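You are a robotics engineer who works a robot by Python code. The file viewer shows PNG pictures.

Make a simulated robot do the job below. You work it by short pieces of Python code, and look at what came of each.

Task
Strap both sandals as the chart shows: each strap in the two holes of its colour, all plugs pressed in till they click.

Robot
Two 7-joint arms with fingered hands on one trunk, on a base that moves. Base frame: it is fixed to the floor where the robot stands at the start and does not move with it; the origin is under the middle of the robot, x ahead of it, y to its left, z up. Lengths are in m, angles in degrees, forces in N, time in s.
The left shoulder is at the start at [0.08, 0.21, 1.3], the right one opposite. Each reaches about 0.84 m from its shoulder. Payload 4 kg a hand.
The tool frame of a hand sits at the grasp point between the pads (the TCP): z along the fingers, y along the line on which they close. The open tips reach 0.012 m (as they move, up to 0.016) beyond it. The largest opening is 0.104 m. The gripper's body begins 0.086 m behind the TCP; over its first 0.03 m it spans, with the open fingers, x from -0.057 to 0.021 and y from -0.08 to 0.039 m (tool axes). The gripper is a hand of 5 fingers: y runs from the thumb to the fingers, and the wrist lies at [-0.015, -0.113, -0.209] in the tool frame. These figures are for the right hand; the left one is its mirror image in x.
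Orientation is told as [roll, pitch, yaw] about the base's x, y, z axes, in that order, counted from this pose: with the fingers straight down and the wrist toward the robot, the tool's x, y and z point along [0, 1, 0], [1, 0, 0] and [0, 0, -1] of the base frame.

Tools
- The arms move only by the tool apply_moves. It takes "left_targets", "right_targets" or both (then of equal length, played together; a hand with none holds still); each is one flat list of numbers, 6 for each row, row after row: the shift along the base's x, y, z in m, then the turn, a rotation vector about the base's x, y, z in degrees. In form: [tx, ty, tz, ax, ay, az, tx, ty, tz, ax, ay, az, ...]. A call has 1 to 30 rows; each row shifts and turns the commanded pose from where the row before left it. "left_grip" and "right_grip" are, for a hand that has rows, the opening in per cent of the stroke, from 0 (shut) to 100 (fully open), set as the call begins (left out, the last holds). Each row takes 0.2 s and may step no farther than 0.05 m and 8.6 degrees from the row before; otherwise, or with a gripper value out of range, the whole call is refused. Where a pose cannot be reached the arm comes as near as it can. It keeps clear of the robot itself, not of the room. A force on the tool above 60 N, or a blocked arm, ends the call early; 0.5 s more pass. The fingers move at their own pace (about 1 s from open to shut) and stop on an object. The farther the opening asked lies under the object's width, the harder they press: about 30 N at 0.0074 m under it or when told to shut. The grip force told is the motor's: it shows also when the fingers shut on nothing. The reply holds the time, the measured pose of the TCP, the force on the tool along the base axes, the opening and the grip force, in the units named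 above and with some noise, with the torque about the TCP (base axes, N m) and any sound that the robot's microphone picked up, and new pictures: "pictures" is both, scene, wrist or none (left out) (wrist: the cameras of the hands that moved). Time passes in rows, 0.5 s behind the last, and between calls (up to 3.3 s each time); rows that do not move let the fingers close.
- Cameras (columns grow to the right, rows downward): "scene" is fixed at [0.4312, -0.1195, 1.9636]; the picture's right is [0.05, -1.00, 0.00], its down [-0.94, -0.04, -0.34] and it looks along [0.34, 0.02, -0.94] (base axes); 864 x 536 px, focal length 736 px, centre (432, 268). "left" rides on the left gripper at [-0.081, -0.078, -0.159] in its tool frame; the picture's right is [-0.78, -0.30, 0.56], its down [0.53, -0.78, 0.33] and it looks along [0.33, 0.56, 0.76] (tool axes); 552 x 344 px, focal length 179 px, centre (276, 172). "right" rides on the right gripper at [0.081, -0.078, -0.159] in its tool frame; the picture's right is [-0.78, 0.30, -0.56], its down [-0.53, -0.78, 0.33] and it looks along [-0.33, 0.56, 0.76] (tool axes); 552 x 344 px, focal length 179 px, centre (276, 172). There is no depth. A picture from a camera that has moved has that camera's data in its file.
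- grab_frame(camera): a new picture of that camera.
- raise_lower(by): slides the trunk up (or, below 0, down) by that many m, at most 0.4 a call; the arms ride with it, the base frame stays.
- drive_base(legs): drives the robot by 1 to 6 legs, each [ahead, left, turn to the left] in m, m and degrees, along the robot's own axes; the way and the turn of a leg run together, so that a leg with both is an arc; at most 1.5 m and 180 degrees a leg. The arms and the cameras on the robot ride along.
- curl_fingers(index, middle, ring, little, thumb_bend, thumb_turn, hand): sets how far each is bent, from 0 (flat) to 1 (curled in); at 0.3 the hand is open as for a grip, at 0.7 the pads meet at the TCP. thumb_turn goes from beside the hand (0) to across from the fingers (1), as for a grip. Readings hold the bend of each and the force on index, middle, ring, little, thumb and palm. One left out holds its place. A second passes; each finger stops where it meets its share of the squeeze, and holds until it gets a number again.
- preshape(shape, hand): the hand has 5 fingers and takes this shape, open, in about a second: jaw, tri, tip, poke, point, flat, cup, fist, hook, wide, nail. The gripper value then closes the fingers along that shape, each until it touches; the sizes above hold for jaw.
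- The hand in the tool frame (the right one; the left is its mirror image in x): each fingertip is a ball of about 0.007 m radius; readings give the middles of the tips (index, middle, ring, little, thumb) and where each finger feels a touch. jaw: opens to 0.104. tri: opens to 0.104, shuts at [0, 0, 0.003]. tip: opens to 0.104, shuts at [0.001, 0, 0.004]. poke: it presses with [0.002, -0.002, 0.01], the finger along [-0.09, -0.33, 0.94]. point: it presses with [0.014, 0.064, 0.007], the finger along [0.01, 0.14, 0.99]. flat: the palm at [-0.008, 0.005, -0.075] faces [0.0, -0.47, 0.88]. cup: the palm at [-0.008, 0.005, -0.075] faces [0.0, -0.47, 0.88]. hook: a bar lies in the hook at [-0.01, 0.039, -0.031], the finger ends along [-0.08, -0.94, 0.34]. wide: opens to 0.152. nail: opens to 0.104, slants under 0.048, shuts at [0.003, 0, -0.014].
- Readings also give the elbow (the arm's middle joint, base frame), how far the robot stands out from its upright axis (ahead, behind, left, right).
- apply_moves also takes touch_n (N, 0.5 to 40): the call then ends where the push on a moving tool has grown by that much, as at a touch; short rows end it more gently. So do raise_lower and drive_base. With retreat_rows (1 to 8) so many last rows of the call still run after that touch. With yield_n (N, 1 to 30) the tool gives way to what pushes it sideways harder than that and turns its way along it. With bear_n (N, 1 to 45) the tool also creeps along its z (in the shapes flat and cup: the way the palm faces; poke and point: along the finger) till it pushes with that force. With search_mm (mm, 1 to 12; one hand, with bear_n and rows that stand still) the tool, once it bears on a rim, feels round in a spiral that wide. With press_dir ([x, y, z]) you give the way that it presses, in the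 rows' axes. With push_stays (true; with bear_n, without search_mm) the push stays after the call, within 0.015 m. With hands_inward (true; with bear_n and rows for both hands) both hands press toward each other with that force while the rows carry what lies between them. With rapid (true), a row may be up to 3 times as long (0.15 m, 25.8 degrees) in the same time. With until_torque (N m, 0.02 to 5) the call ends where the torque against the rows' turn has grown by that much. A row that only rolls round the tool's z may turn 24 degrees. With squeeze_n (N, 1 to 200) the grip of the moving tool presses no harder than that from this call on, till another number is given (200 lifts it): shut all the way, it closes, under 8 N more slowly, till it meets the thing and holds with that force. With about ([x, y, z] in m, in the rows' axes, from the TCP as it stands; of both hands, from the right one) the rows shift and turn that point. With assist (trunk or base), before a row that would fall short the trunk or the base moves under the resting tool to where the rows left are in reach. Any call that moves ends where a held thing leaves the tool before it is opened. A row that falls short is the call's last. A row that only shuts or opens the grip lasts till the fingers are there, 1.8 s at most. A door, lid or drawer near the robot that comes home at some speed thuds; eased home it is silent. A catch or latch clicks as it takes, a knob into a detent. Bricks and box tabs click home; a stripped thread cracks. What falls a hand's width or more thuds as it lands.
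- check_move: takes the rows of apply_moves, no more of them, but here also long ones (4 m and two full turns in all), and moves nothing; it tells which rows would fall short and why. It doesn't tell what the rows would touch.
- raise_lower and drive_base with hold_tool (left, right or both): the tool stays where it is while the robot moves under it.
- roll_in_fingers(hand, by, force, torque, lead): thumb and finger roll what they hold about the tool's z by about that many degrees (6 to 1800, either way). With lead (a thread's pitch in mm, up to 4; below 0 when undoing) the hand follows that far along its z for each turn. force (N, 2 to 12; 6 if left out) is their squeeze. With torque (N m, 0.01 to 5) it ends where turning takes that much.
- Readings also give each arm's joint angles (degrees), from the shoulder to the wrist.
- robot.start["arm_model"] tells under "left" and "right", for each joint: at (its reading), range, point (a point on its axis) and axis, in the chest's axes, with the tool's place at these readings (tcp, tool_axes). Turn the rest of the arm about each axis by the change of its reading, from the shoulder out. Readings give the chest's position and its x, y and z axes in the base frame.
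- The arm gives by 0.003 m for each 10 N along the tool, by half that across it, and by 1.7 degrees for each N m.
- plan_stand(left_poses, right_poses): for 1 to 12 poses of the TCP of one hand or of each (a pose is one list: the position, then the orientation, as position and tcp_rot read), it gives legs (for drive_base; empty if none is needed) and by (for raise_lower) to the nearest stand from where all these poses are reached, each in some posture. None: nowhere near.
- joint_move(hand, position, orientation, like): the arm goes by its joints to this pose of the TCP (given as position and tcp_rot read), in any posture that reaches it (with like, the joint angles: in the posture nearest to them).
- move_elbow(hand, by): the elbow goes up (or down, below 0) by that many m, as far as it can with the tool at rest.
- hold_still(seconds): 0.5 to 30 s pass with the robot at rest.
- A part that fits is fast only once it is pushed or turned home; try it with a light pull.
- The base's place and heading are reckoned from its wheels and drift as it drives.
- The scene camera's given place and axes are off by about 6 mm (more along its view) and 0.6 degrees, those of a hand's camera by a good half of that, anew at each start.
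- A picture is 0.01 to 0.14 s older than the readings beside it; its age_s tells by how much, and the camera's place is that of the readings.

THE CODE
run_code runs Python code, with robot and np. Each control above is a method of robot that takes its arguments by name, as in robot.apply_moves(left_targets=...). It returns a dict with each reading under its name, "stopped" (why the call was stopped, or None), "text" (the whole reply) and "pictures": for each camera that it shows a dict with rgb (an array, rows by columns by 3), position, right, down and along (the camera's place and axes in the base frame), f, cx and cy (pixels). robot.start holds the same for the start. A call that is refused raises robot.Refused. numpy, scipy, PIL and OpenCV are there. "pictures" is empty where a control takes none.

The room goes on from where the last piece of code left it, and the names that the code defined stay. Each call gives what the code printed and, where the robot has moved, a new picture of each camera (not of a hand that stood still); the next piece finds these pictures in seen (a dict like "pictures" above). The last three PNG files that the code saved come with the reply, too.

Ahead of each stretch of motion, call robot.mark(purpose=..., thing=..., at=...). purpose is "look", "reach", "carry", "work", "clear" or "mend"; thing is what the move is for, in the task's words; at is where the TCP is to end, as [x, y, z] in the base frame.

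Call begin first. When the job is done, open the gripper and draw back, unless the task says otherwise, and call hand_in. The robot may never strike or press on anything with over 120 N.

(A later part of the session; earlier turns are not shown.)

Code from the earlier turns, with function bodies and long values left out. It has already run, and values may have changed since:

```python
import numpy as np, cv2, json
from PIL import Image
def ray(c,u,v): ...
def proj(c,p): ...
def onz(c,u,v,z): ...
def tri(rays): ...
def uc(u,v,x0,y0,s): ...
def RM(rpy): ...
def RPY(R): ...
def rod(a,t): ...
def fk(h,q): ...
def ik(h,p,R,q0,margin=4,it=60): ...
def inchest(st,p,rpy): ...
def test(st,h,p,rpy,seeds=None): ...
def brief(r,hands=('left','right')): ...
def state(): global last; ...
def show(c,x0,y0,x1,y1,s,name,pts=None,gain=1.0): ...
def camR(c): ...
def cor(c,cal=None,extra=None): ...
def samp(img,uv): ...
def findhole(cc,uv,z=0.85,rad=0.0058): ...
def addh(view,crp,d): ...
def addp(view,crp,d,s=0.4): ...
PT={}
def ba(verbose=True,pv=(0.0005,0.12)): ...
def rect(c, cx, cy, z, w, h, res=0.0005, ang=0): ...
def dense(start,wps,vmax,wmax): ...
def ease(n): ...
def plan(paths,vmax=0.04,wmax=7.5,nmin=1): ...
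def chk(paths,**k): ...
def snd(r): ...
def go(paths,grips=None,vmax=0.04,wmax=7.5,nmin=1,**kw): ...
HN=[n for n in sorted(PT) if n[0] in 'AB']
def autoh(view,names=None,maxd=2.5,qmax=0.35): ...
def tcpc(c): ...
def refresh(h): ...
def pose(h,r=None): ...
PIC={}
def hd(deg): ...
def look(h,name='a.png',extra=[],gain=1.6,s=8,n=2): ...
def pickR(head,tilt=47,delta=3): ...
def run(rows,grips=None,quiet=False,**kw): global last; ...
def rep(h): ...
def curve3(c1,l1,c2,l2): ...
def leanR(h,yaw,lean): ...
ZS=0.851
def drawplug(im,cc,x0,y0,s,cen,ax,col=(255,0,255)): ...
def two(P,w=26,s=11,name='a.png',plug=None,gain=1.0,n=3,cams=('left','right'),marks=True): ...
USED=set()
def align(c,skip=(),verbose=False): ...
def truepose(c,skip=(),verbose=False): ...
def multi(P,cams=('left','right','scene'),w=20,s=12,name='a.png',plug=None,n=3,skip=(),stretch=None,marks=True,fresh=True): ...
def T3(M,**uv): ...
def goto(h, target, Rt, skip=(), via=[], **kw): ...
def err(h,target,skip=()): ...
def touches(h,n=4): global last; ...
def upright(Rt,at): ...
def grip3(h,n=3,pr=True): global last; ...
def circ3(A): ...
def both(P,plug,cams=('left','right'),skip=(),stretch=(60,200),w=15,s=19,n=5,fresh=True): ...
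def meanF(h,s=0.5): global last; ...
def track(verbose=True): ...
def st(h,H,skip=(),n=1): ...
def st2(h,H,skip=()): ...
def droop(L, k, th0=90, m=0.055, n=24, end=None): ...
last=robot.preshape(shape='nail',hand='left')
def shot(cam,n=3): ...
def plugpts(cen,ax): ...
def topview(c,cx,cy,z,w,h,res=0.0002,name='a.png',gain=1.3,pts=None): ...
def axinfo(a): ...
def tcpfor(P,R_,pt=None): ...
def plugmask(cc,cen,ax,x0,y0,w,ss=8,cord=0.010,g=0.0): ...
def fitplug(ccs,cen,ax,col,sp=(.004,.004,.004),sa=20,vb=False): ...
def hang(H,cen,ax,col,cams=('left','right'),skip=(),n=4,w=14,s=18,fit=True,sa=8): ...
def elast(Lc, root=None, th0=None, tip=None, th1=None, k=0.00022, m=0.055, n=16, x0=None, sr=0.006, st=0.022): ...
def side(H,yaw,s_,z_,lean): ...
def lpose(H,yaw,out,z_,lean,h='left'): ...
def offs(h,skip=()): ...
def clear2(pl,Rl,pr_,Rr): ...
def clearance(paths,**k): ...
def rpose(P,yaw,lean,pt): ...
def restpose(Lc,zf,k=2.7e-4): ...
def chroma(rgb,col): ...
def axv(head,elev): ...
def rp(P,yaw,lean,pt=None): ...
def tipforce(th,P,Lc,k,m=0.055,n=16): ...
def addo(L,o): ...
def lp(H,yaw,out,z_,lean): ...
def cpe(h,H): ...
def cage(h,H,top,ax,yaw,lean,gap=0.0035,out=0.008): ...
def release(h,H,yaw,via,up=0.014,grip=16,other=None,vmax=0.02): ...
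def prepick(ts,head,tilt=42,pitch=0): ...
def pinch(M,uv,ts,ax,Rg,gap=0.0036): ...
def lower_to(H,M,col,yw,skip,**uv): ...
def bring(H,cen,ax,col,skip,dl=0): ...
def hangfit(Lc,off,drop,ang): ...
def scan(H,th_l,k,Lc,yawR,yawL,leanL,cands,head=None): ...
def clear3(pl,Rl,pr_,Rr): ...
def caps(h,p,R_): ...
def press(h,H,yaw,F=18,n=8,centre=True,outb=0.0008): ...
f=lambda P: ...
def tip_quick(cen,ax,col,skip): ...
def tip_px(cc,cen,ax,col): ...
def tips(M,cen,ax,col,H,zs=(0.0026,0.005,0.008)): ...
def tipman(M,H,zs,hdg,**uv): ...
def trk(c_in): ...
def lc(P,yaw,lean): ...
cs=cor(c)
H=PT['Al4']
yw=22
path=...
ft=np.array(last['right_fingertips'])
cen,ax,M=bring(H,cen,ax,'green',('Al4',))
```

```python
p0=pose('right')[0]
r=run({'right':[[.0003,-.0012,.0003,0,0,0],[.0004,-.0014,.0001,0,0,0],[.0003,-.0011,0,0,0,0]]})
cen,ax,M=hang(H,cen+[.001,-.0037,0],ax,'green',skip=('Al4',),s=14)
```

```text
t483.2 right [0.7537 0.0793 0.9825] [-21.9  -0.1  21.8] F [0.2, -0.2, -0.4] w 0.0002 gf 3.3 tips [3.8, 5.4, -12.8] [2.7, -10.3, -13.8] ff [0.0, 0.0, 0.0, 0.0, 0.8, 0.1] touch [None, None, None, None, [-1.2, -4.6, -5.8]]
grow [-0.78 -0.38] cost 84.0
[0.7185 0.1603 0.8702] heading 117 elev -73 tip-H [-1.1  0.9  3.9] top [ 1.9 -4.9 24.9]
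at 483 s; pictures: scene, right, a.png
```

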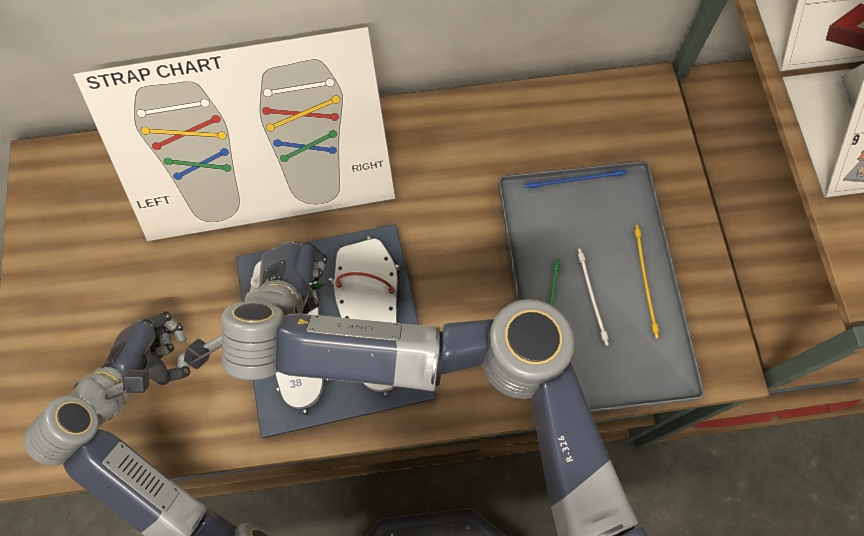

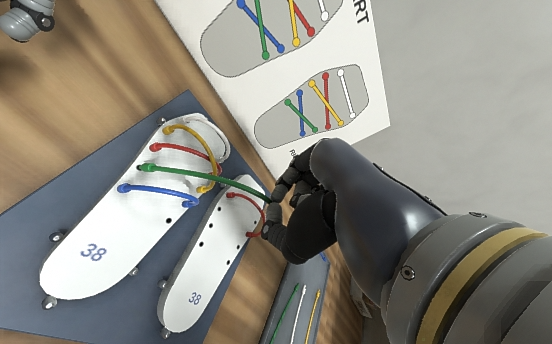

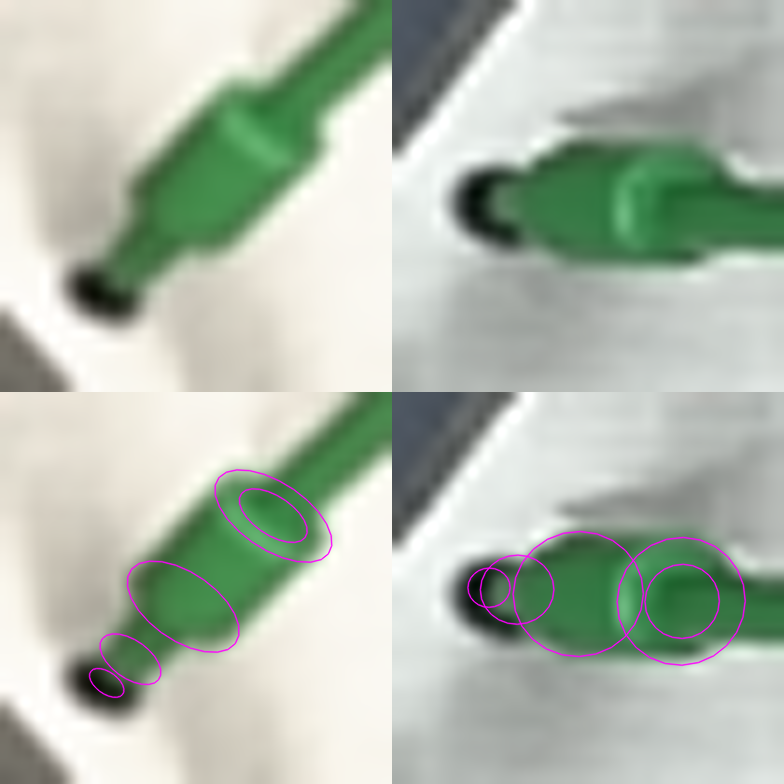

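```python
r=run({'right':[[.0005,-.0006,-.0012,0,0,0],[.0002,-.0002,-.002,0,0,0],[0,0,-.002,0,0,0],[0,0,-.002,0,0,0],[0,0,-.0015,0,0,0]]})
cen,ax,M=hang(H,H+[0,0,-.001]-.016*axv(112,-76),axv(112,-76),'green',skip=('Al4',),s=14)
```

```text
t484.5 right [0.7535 0.0762 0.973 ] [-21.9  -0.1  21.8] F [0.8, -0.1, 0.7] w 0.0002 gf 3.4 tips [3.8, 5.4, -12.8] [2.7, -10.3, -13.8] ff [0.0, 0.0, 0.1, 0.0, 0.8, 0.0] touch [None, None, None, None, [-1.0, -4.3, -6.0]]
grow [-0.74 -0.29] cost 60.0
[0.7227 0.1658 0.8649] heading 100 elev -72 tip-H [ 4.4  7.1 -1.4] top [ 5.6  0.4 19.6]
at 485 s; pictures: scene, right, a.png
```

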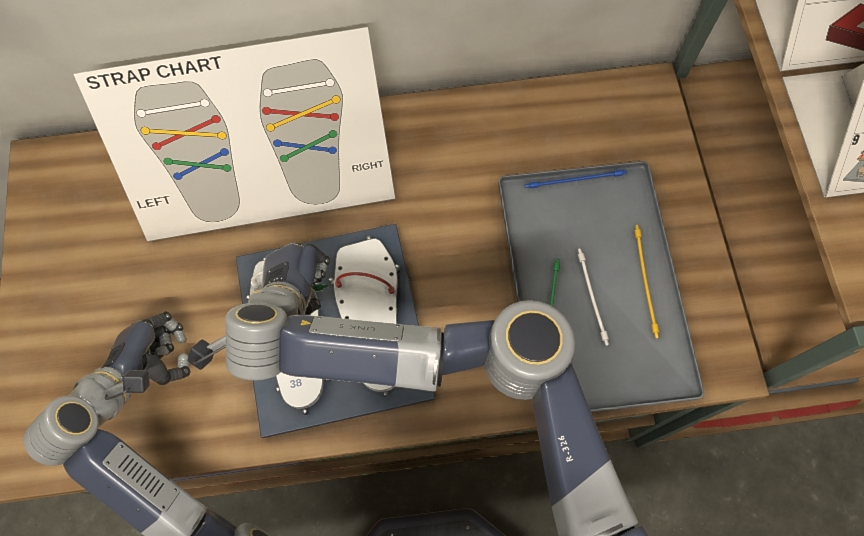

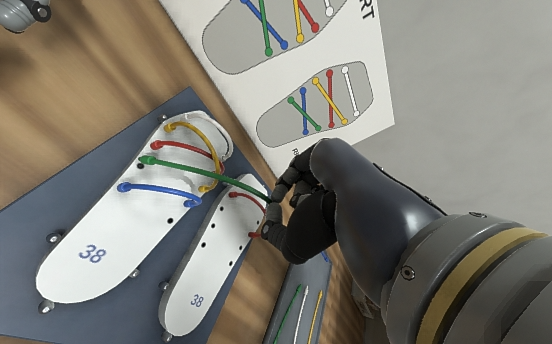

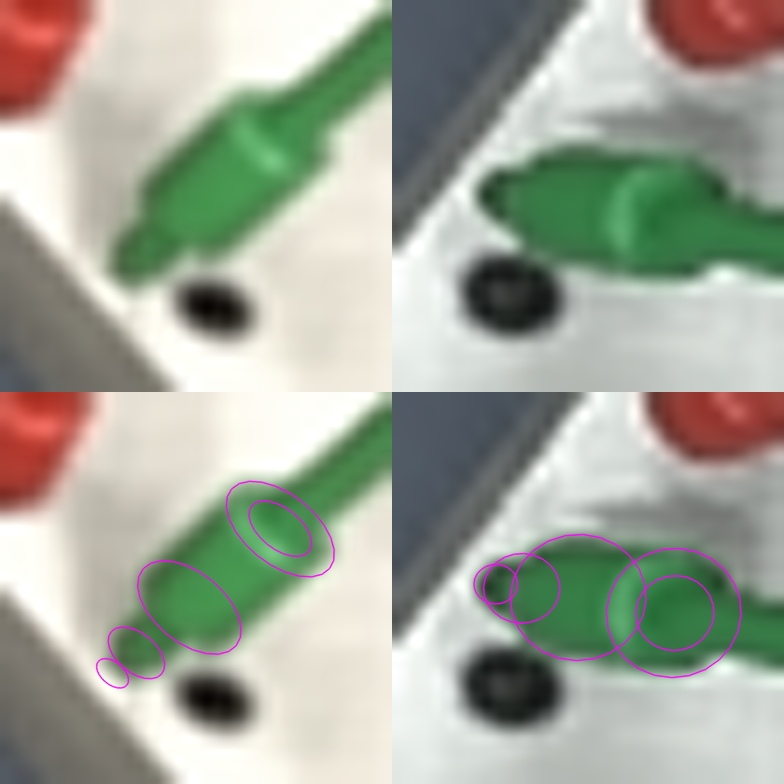

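```python
th_l,k,Lc=hangfit(0.15,0.0778,0.1188,-77);print(th_l,k,Lc)
# th0 at lean -22
for ln in (-22,-10,0,8,16):
    th,P,Mr=elast(Lc,np.zeros(2),th_l+22+ln,k=k,sr=1e-4)
    print(ln,'top',P[-2].round(4),'tip',P[-1].round(4),'ang',np.degrees(th[-1]).round(1),'apex',P[:,1].max().round(3))
scan(H,th_l+22,k,Lc,22,22,10,[(-0.092,0.10,16),(-0.085,0.10,8),(-0.085,0.11,4),(-0.085,0.115,0),(-0.08,0.11,8),(-0.08,0.12,0),(-0.09,0.11,8)])
```

```text
th0,k,dL [15.46  3.12 -0.3 ] [ 0.  -0.  -0.2  0.2 -0.1]
15.457227789533958 0.00031219166173205806 0.1497046731197464
-22 top [ 0.0765 -0.1129] tip [ 0.0813 -0.1344] ang -77.5 apex 0.001
-10 top [ 0.0827 -0.1045] tip [ 0.0881 -0.1258] ang -75.7 apex 0.003
0 top [ 0.0873 -0.0969] tip [ 0.0933 -0.118 ] ang -74.1 apex 0.005
8 top [ 0.0905 -0.0904] tip [ 0.097  -0.1114] ang -72.8 apex 0.007
16 top [ 0.0933 -0.0836] tip [ 0.1003 -0.1045] ang -71.3 apex 0.01
-0.092 0.1 16 tip ang -82.3 M -3.07 F [-0.011  0.019] ratio 0.57 clear 0.041
-0.085 0.1 8 tip ang -91.9 M -2.42 F [-0.015  0.033] ratio 0.46 clear 0.024
-0.085 0.11 4 tip ang -86.9 M -2.87 F [-0.011  0.024] ratio 0.48 clear 0.022
-0.085 0.115 0 tip ang -84.7 M -3.0 F [-0.009  0.02 ] ratio 0.48 clear 0.017
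-0.08 0.11 8 tip ang -89.9 M -3.05 F [-0.011  0.021] ratio 0.53 clear 0.023
-0.08 0.12 0 tip ang -85.3 M -3.36 F [-0.007  0.011] ratio 0.62 clear 0.017
-0.09 0.11 8 tip ang -80.7 M -3.3 F [-0.008  0.013] ratio 0.56 clear 0.031
at 485 s; pictures: none, as the robot has not moved
```

```python
e=cpe('right',H);print(e*1000,e@hd(112),e@hd(22))
oR=offs('right',('Al4',));oL=offs('left',('Al4',));print(oR,oL)
lat=e@hd(22)
def sidep(H,yw,s_,z_,ln,lat=0): return rp(H+s_*hd(yw+90)+lat*hd(yw)+[0,0,z_],yw,ln)
pR=addo([sidep(H,yw,-.080,.141,-18,lat),sidep(H,yw,-.083,.134,-8,lat),sidep(H,yw,-.088,.124,4,lat),sidep(H,yw,-.092,.1135,16,lat)],oR)
pL=addo([lp(H,21,.112,.034,31),lp(H,22,.085,.035,26),lp(H,22,.055,.035,18),lp(H,22,.026,.035,11)],oL)
chk({'right':pR,'left':pL},vmax=0.012,wmax=3.5);print(clearance({'right':pR,'left':pL},vmax=0.012,wmax=3.5))
```

```text
[ 32.0468 -80.9235 127.9704] -0.08703587687017791 -0.0006012017329294973
[-0.0009 -0.0011 -0.0003] [ 0.0007 -0.0003  0.0008]
right 12 rows; model err 0.0 q end [  7.  73. -75.  81.  46. -69.  65.] elbow [ 0.64 -0.32  1.09]
left 12 rows; model err 0.0 q end [ 21.  22. -15. 105.  10. -87.  13.] elbow [0.36 0.15 0.89]
every row is in reach
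left fingertips at the last pose, as now bent (base frame): [[0.724, 0.195, 0.892], [0.699, 0.205, 0.923], [0.69, 0.22, 0.929], [0.684, 0.231, 0.932], [0.695, 0.184, 0.894]]
right fingertips at the last pose, as now bent (base frame): [[0.759, 0.08, 0.97], [0.759, 0.056, 1.005], [0.764, 0.038, 1.008], [0.768, 0.026, 1.011], [0.746, 0.073, 0.97]]
[0.058 0.055 0.054 0.053 0.051 0.051 0.05  0.049 0.048 0.048 0.048 0.048 0.047]
at 485 s; pictures: scene
```

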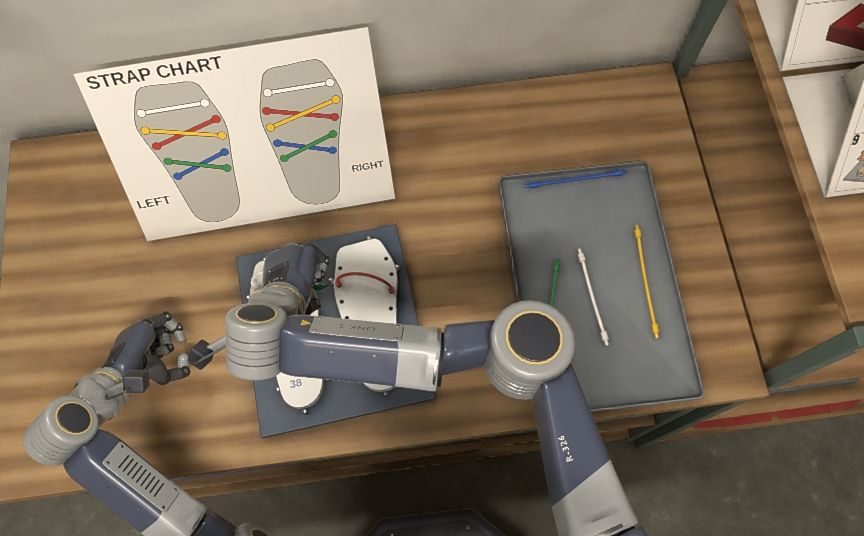

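```python
pR=addo([sidep(H,yw,-.086,.140,-19,lat),sidep(H,yw,-.087,.134,-8,lat),sidep(H,yw,-.091,.124,4,lat),sidep(H,yw,-.095,.1135,16,lat)],oR)
pL=addo([lp(H,21,.112,.034,31),lp(H,22,.085,.035,26),lp(H,22,.055,.035,18),lp(H,22,.028,.035,11)],oL)
robot.mark(purpose='reach',thing='green strap: hanging plug, with the left hand',at=pL[-1][0].tolist())
r=go({'right':pR,'left':pL},vmax=0.012,wmax=3.5)
M=multi(H+[0,0,.02],cams=('left','right'),w=30,s=9,n=4,marks=False,skip=('Al4',))
```

```text
t488.3 right [0.7564 0.075  0.9574] [16.1  0.2 22.3] F [0.3, 0.1, -0.5] w 0.0002 gf 3.3 tips [3.8, 5.4, -12.8] [2.7, -10.3, -13.8] ff [0.1, 0.0, 0.0, 0.0, 1.3, 0.0] touch [None, None, None, None, [-1.1, -4.6, -6.4]]
t488.3 left [0.7085 0.193  0.8778] [-10.8   0.1  22.1] F [0.1, -1.2, 0.3] w 0.017 gf 0.1 tips [-3.0, 15.5, -13.2] [-3.2, -15.5, -15.5] ff [0.0, 0.1, 0.0, 0.1, 0.0, 0.0] touch None
at 488 s; pictures: scene, right, left, a.png
```

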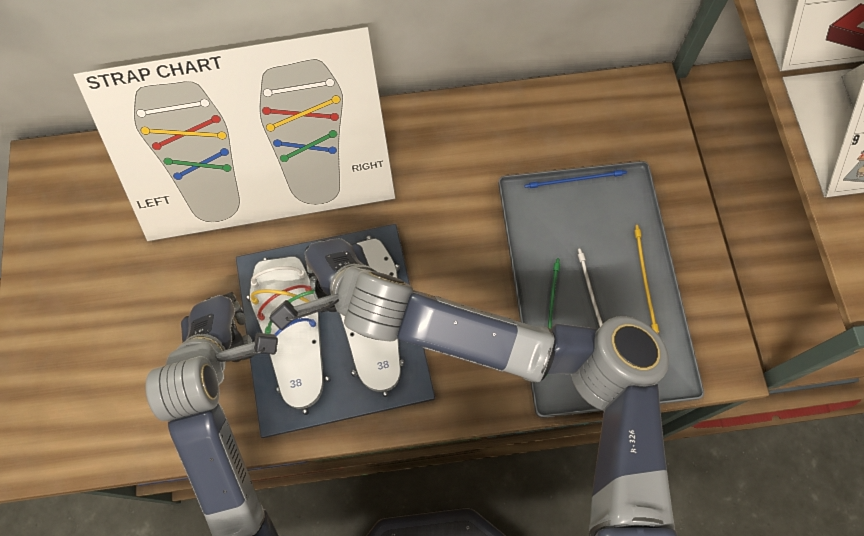

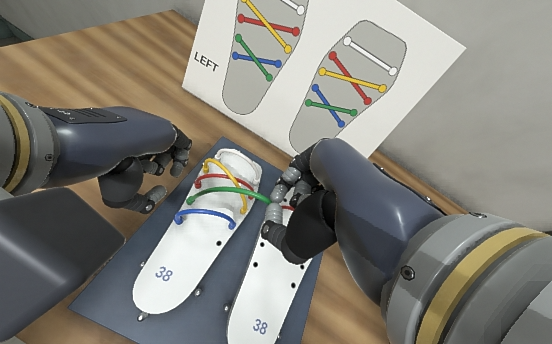

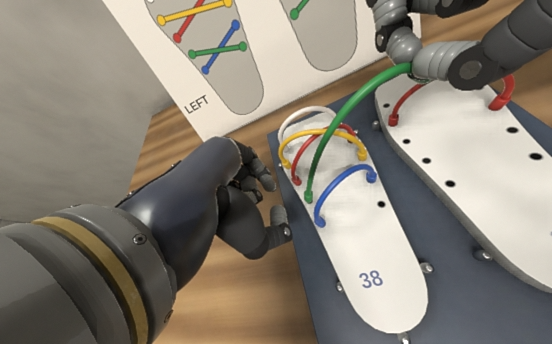

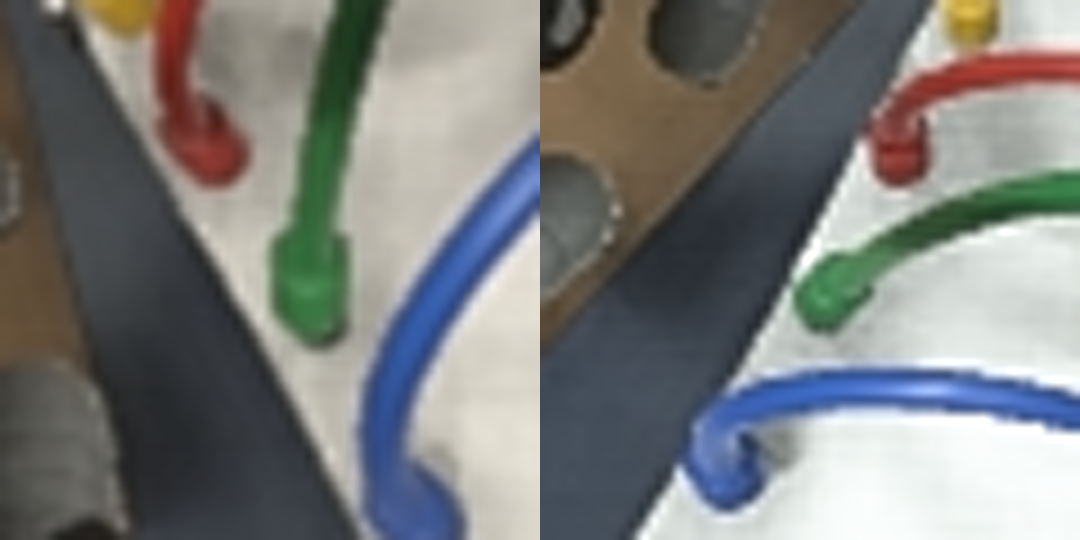

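```python
q,e=T3(M,left=(308,280),right=(835,290));print((q-H)*1000,e)
cen,ax,M=hang(H,q,axv(112,-72),'green',skip=('Al4',),s=18,sa=12)
```

```text
[ 1.2719 -2.1617 14.1417] [0.0, 0.0]
grow [-0.85 -0.76] cost 50.0
[0.7174 0.1603 0.8689] heading 116 elev -72 tip-H [-2.1  1.1  2.7] top [ 0.9 -4.9 23.6]
at 488 s; pictures: a.png
```

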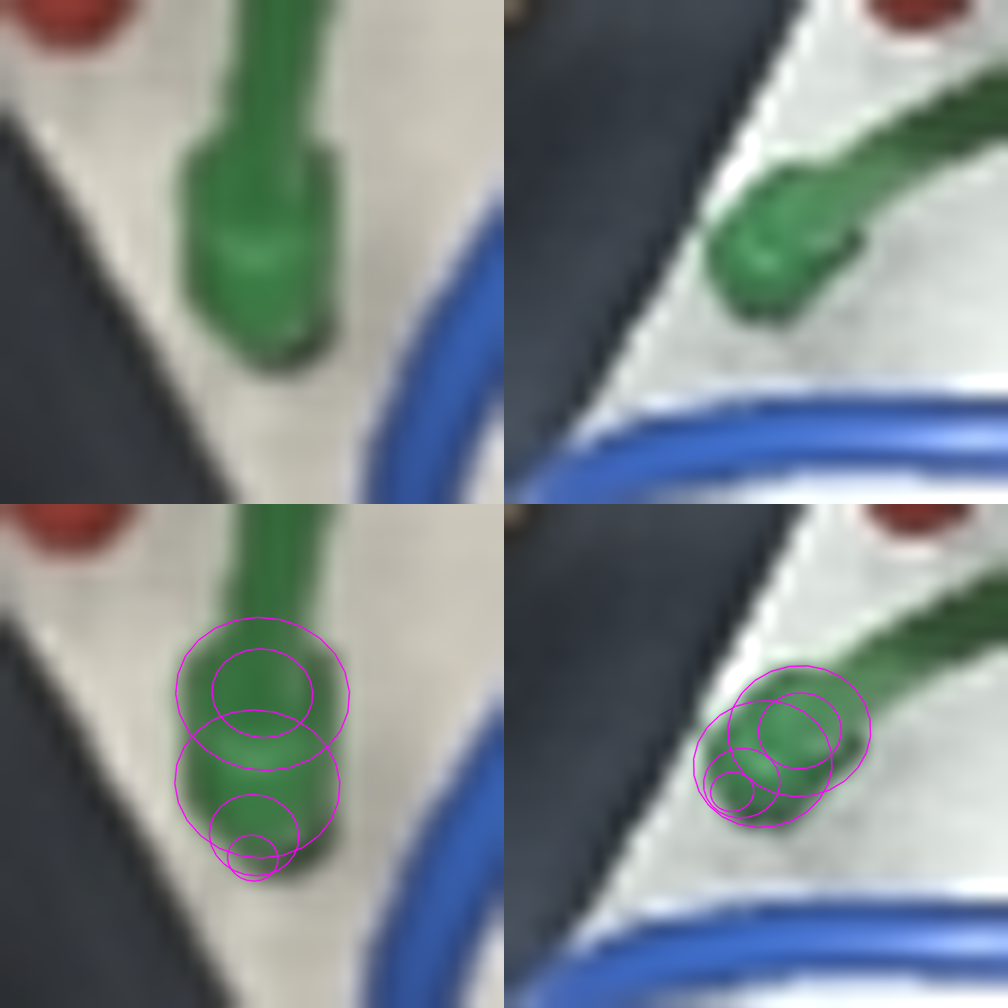

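```python
M=multi(cen,cams=('left','right','scene'),skip=('Al4',),n=10,w=12,s=18,marks=False)
for c0,a0 in ((H-.015*axv(112,-76),axv(112,-76)),(cen,ax),(H+[0,0,.022],axv(112,-70))):
    c1,a1=fitplug([M[k_] for k_ in ('left','right','scene')],c0,a0,'green',vb=True,sa=15,sp=(.006,.006,.008))
    print(axinfo(a1),'tip-H',((c1+.016*a1-H)*1000).round(1),'top',((c1-.006*a1-H)*1000).round(1))
M=both(H+[0,0,.012],(c1,a1),cams=('left','right','scene'),skip=('Al4',),stretch=None,w=12,s=18,fresh=False)
print([M[k_]['position'] for k_ in M]); print(cpe('right',H)@hd(112),cpe('right',H)[2])
```

```text
grow [-0.83 -0.73 -1.24] cost 82.0
heading 115 elev -72 tip-H [-1.7  1.4  2.2] top [ 1.2 -4.8 23.2]
grow [-0.85 -0.76 -1.24] cost 84.0
heading 117 elev -72 tip-H [-1.9  1.3  2.5] top [ 1.2 -4.8 23.4]
grow [-0.84 -0.76 -1.24] cost 83.0
heading 116 elev -72 tip-H [-1.9  1.3  2.7] top [ 1.1 -4.9 23.6]
[array([0.654 , 0.1157, 1.0512]), array([0.6751, 0.0768, 1.1297]), array([ 0.4381, -0.1173,  1.9603])]
-0.09534868014143624 0.11451776233106381
at 488 s; pictures: a.png
```

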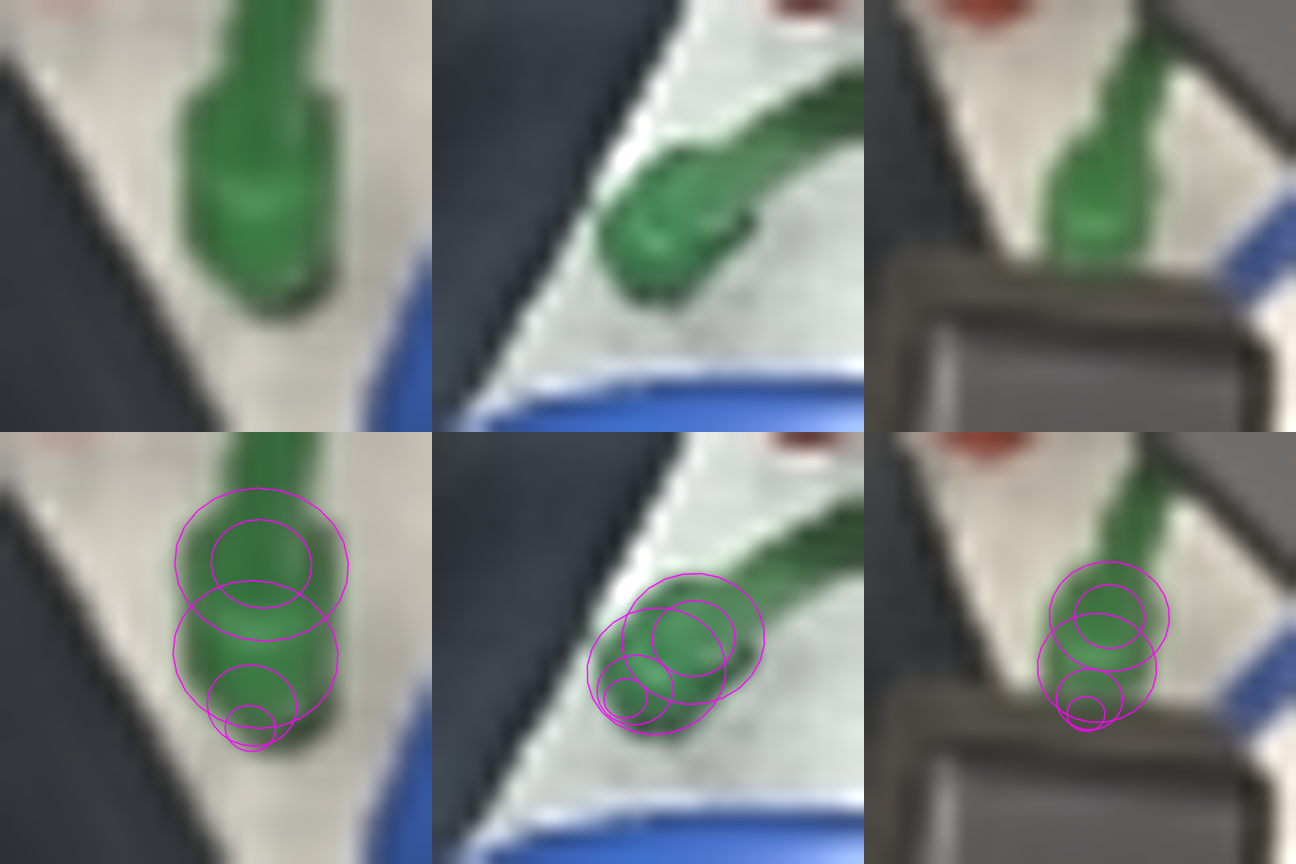

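```python
top=c1-.006*a1;ax=a1
robot.mark(purpose='reach',thing='green strap: lower plug',at=lc(top-.005*ax,22,10)[0].tolist())
cage('left',H,top,ax,22,10,gap=0.0048)
M=multi(H+[0,0,.015],cams=('left','right','scene'),skip=('Al4',),n=5,w=16,s=14,marks=False)
```

```text
open: cord point-H [ 0.9 -6.3 28.6] wanted [ 1.7 -6.2 28.2] [-1.3, 1.3, 0.0]
t491.5 left [0.7208 0.1614 0.8712] [-9.9 -0.1 22.1] F [-0.25, 1.1, 0.53] w 0.0 gf 2.4 tips [-4.8, 5.2, -13.3] [-3.0, -9.6, -14.8] ff [0.0, 0.0, 0.0, 0.0, 0.1, 0.0] touch None
shut: cord point-H [ 2.2 -6.5 28.8]
at 491 s; pictures: scene, left, a.png
```

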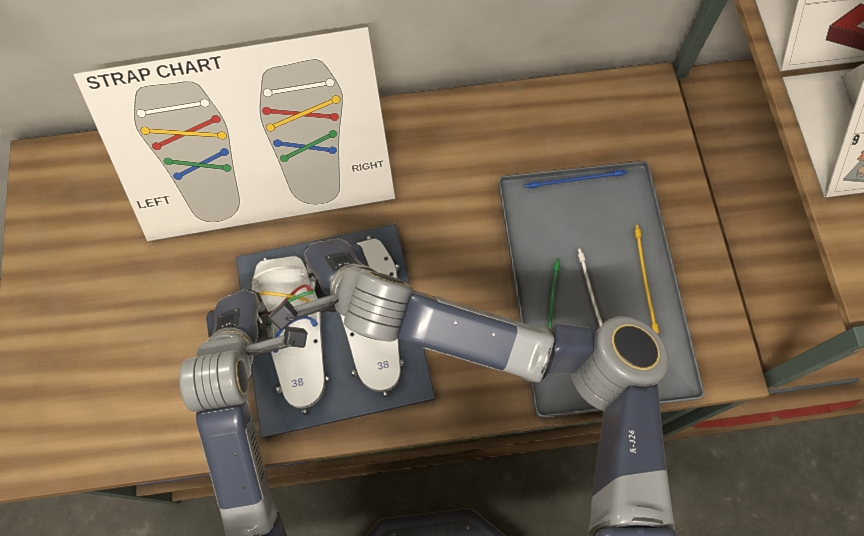

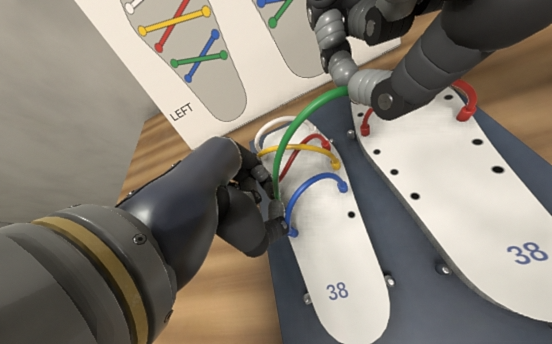

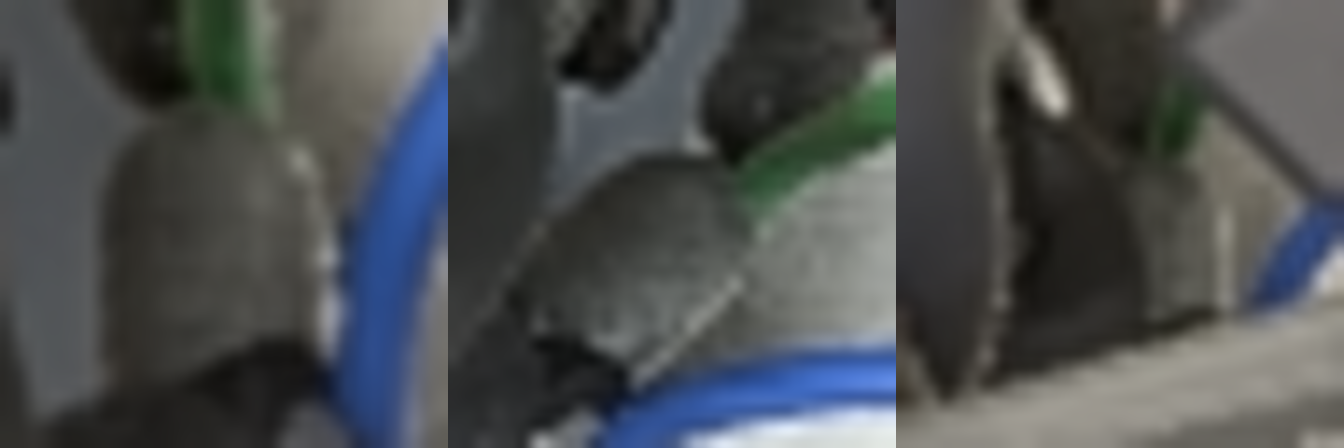

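```python
c,_=shot('scene',8);c_ref=c0_=None
cref=cs
def rectc(cc,cx,cy,z,w,h,res):
    a=(np.arange(int(h/res))+.5)*res-h/2;b=(np.arange(int(w/res))+.5)*res-w/2
    B,A=np.meshgrid(b,a);P=np.stack([cx-A,cy-B,0*A+z],-1);uv=proj(cc,P).astype(np.float32)
    return cv2.remap(np.asarray(cc['rgb'],np.float32),uv[...,0]-.5,uv[...,1]-.5,cv2.INTER_CUBIC),P
i0,P_=rectc(cref,0.66,0.115,ZS,0.12,0.16,0.00025);i1,_=rectc(cor(c),0.66,0.115,ZS,0.12,0.16,0.00025)
Image.fromarray(np.clip(np.hstack([i0,i1,np.dstack([i0.mean(2),i1.mean(2),i1.mean(2)])]),0,255).astype(np.uint8)).save('a.png')
for h in ('left','right'):
    cc=M[h];u,mx,dia,q=findhole(cc,proj(cc,PT['Ar5']),ZS);print(h,(onz(cc,*u,ZS)-PT['Ar5'])*1000,mx,dia,q)
cc=cor(c);u,mx,dia,q=findhole(cc,proj(cc,PT['Ar5']),ZS);print((onz(cc,*u,ZS)-PT['Ar5'])*1000,mx,dia,q)
```

```text
left [ 0.9889 -2.0609  0.    ] 220.72174 0.006231677632421502 0.019354148
right [ 1.0196 -1.6449  0.    ] 225.73596 0.006096120012922774 0.005299979
[ 1.0667 -2.1195  0.    ] 207.43271 0.005822370898403304 0.026496967
at 491 s; pictures: a.png
```

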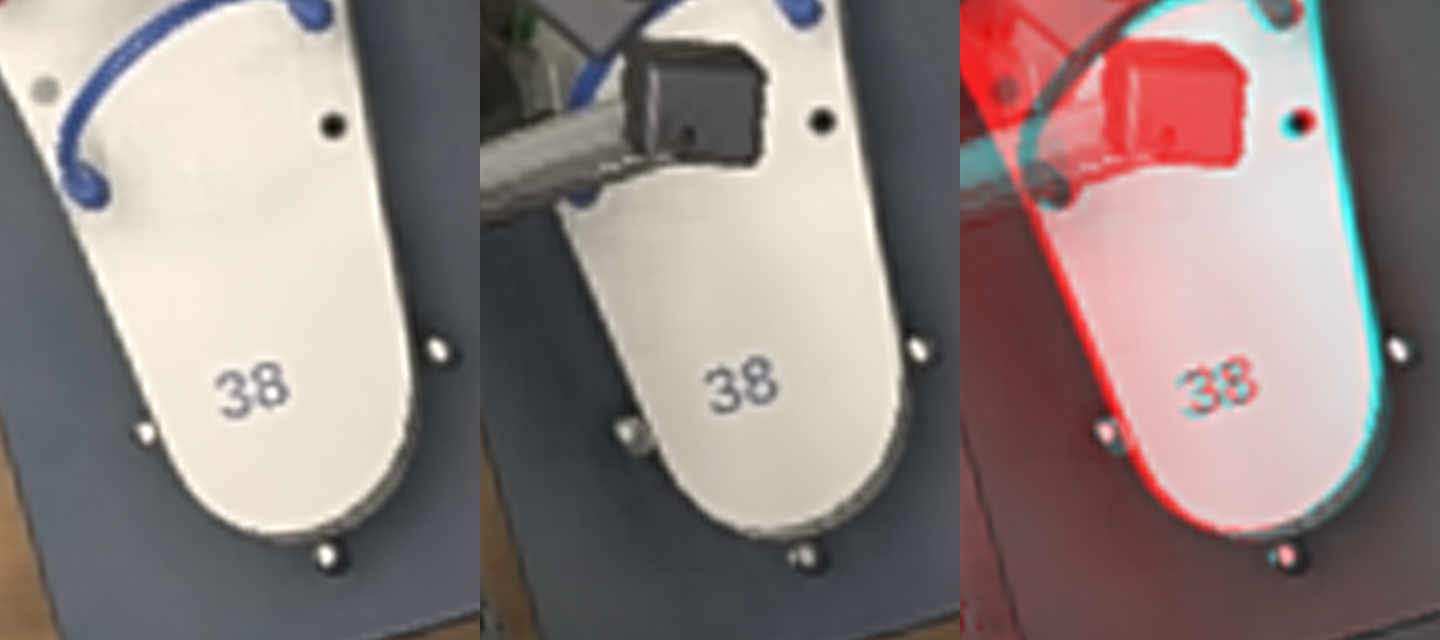

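```python
for n in HN:
    if n[0]=='A':PT[n]=PT[n]+[.00095,-.0021,0]
H=PT['Al4'];USED.add('Al4') if isinstance(USED,set) else USED.append('Al4')
print(cpe('left',H)*1000,cpe('right',H)*1000)
scan(H,th_l+22,k,Lc,22,22,6,[(-0.085,0.098,16),(-0.082,0.098,16),(-0.082,0.095,14),(-0.078,0.098,16),(-0.085,0.092,16),(-0.085,0.096,12)])
```

```text
[ 1.3046 -4.4761 28.5519] [ 34.6967 -85.953  114.3273]
-0.085 0.098 16 tip ang -89.8 M -2.78 F [-0.014  0.026] ratio 0.53 clear 0.026
-0.082 0.098 16 tip ang -92.4 M -2.73 F [-0.014  0.028] ratio 0.52 clear 0.023
-0.082 0.095 14 tip ang -94.9 M -2.43 F [-0.016  0.033] ratio 0.48 clear 0.02
-0.078 0.098 16 tip ang -95.9 M -2.68 F [-0.015  0.029] ratio 0.5 clear 0.02
-0.085 0.092 16 tip ang -93.0 M -2.4 F [-0.017  0.033] ratio 0.5 clear 0.024
-0.085 0.096 12 tip ang -92.5 M -2.41 F [-0.016  0.033] ratio 0.48 clear 0.02
at 491 s; pictures: none, as the robot has not moved
```

```python
oR=offs('right');oL=offs('left')
pR=addo([sidep(H,yw,-.090,.108,16),sidep(H,yw,-.083,.099,16)],oR)
pL=addo([lc(H+[.0005,-.002,.0315],22,8),lc(H-.0007*hd(22)+[0,0,.032],22,5)],oL)
print(clearance({'right':pR,'left':pL},vmax=0.005,wmax=2))
robot.mark(purpose='carry',thing='green strap plug to hole (left sandal)',at=pL[-1][0].tolist())
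r=go({'right':pR,'left':pL},vmax=0.005,wmax=2)
print(cpe('left',H)*1000)
M=multi(H+[0,0,.012],cams=('left','right','scene'),n=5,w=16,s=14,marks=False,stretch=(0,200))
```

```text
[0.039 0.037 0.032 0.027 0.022 0.019]
t492.8 right [0.7523 0.0842 0.9413] [15.9 -0.1 21.8] F [-0.4, -0.5, 1.0] w 0.0002 gf 3.1 tips [3.8, 5.4, -12.8] [1.1, -9.9, -13.7] ff [0.0, 0.0, 0.0, 0.0, 1.2, 0.1] touch [None, None, None, None, [-0.8, -4.7, -5.4]]
t492.8 left [0.7199 0.1655 0.8759] [-5.1 -0.  21.9] F [-0.8, 1.2, 0.0] w 0.0 gf 2.8 tips [-4.8, 5.2, -13.3] [-3.0, -9.6, -14.8] ff [0.1, 0.0, 0.0, 0.1, 0.0, 0.1] touch None
[ 0.4544  0.0961 32.577 ]
at 493 s; pictures: scene, right, left, a.png
```

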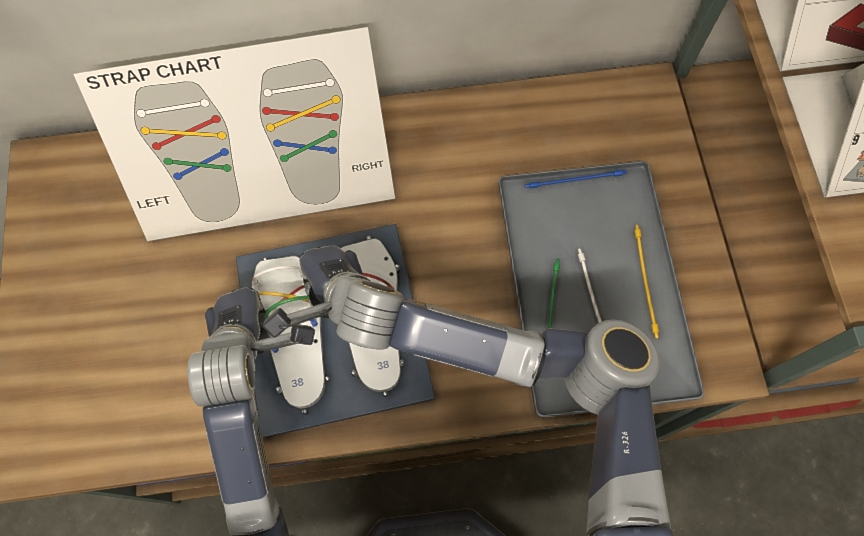

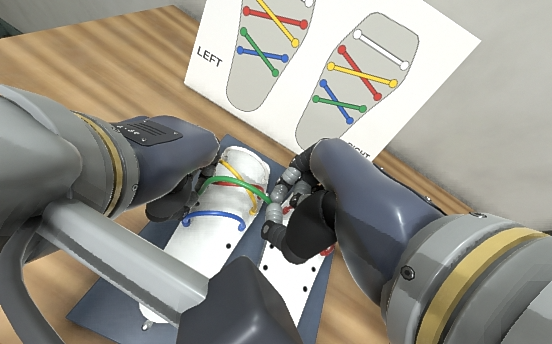

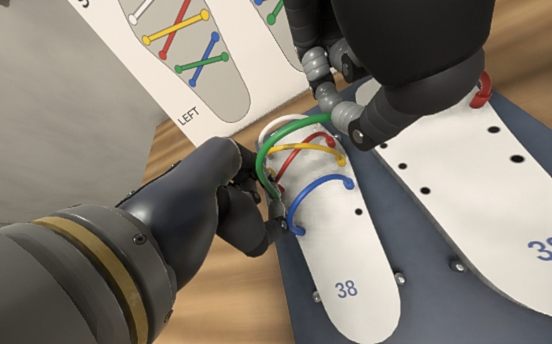

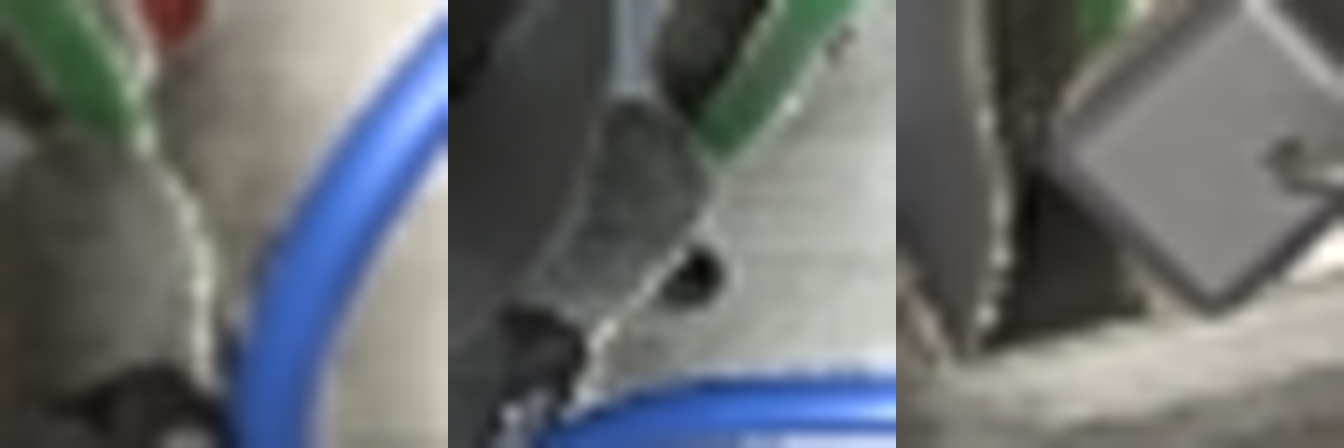

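```python
M=multi(H+[0,0,.012],cams=('left','right'),n=16,w=16,s=14,marks=False,stretch=(0,170))
im0=np.array(Image.open('a.png'))
rows=[im0];g_=[]
for h in ('left','right'):
    x0,y0,s=M[h]['crop'];a=np.asarray(PIC[h]['rgb'],np.float32)[y0:y0+32,x0:x0+32]
    d=np.clip(128+8*(a[...,1]-(a[...,0]*.6+a[...,2]*.4)),0,255);g_.append(np.dstack([cv2.resize(d,None,fx=s,fy=s,interpolation=cv2.INTER_CUBIC)]*3))
rows.append(np.clip(np.hstack(g_),0,255).astype(np.uint8))
cp=H+cpe('left',H)
for tilt in (20,):
    ax=axv(112,-90+tilt);cen=cp+.0105*ax
    im=im0.copy()
    for h in ('left','right'):
        sub=np.ascontiguousarray(im[:,M[h]['off']:M[h]['off']+448]);drawplug(sub,M[h],*M[h]['crop'],cen,ax)
        u=(proj(M[h],H)-M[h]['crop'][:2])*14;cv2.drawMarker(sub,(int(u[0]),int(u[1])),(255,255,0),cv2.MARKER_CROSS,11,1);im[:,M[h]['off']:M[h]['off']+448]=sub
    rows.append(im)
Image.fromarray(np.vstack(rows)).save('a.png')
```

```text
at 493 s; pictures: a.png
```

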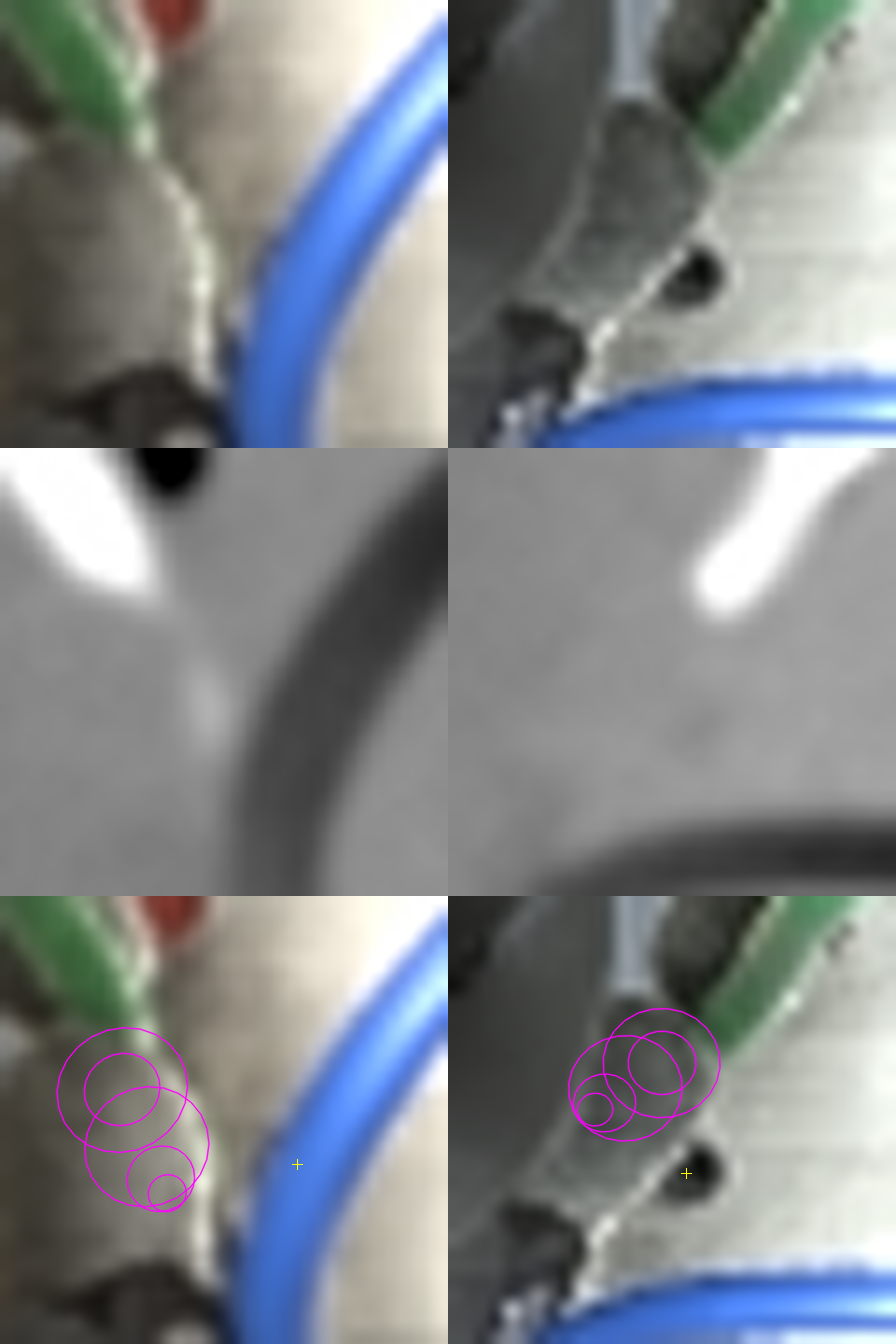

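```python
ax=axv(112,-79.5);oL=offs('left')
tg=H-0.0265*ax+[0,0,.0035]+.0005*hd(22)
pL=addo([lc(tg,22,15)],oL)
print(clearance({'left':pL},vmax=0.004,wmax=3))
r=go({'left':pL},vmax=0.003,wmax=3)
def ov(h,H,ax,L=.0105,cams=('left','right'),w=16,s=14,n=10,stretch=(0,170),col=1):
    M=multi(H+[0,0,.012],cams=cams,n=n,w=w,s=s,marks=False,stretch=stretch);im0=np.array(Image.open('a.png'))
    cp=H+cpe(h,H);cen=cp+L*ax;im=im0.copy();W=2*w*s
    for k_ in cams:
        sub=np.ascontiguousarray(im[:,M[k_]['off']:M[k_]['off']+W]);drawplug(sub,M[k_],*M[k_]['crop'],cen,ax)
        u=(proj(M[k_],H)-M[k_]['crop'][:2])*s;cv2.drawMarker(sub,(int(u[0]),int(u[1])),(255,255,0),cv2.MARKER_CROSS,11,1);im[:,M[k_]['off']:M[k_]['off']+W]=sub
    Image.fromarray(np.vstack([im0,im])).save('a.png');print('cord point',((cp-H)*1000).round(1),'model tip',((cen+.016*ax-H)*1000).round(1));return M
M=ov('left',H,ax,s=17)
```

```text
[0.017 0.02  0.025 0.029 0.029 0.029]
t494.1 left [0.7229 0.1626 0.8701] [-15.   -0.1  22. ] F [-0.9, 0.4, 0.3] w 0.0 gf 3.1 tips [-4.8, 5.2, -13.3] [-3.0, -9.6, -14.8] ff [0.0, 0.0, 0.1, 0.0, 0.1, 0.0] touch None
cord point [ 2.5 -3.2 28.2] model tip [0.7 1.3 2.1]
at 494 s; pictures: scene, left, a.png
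```

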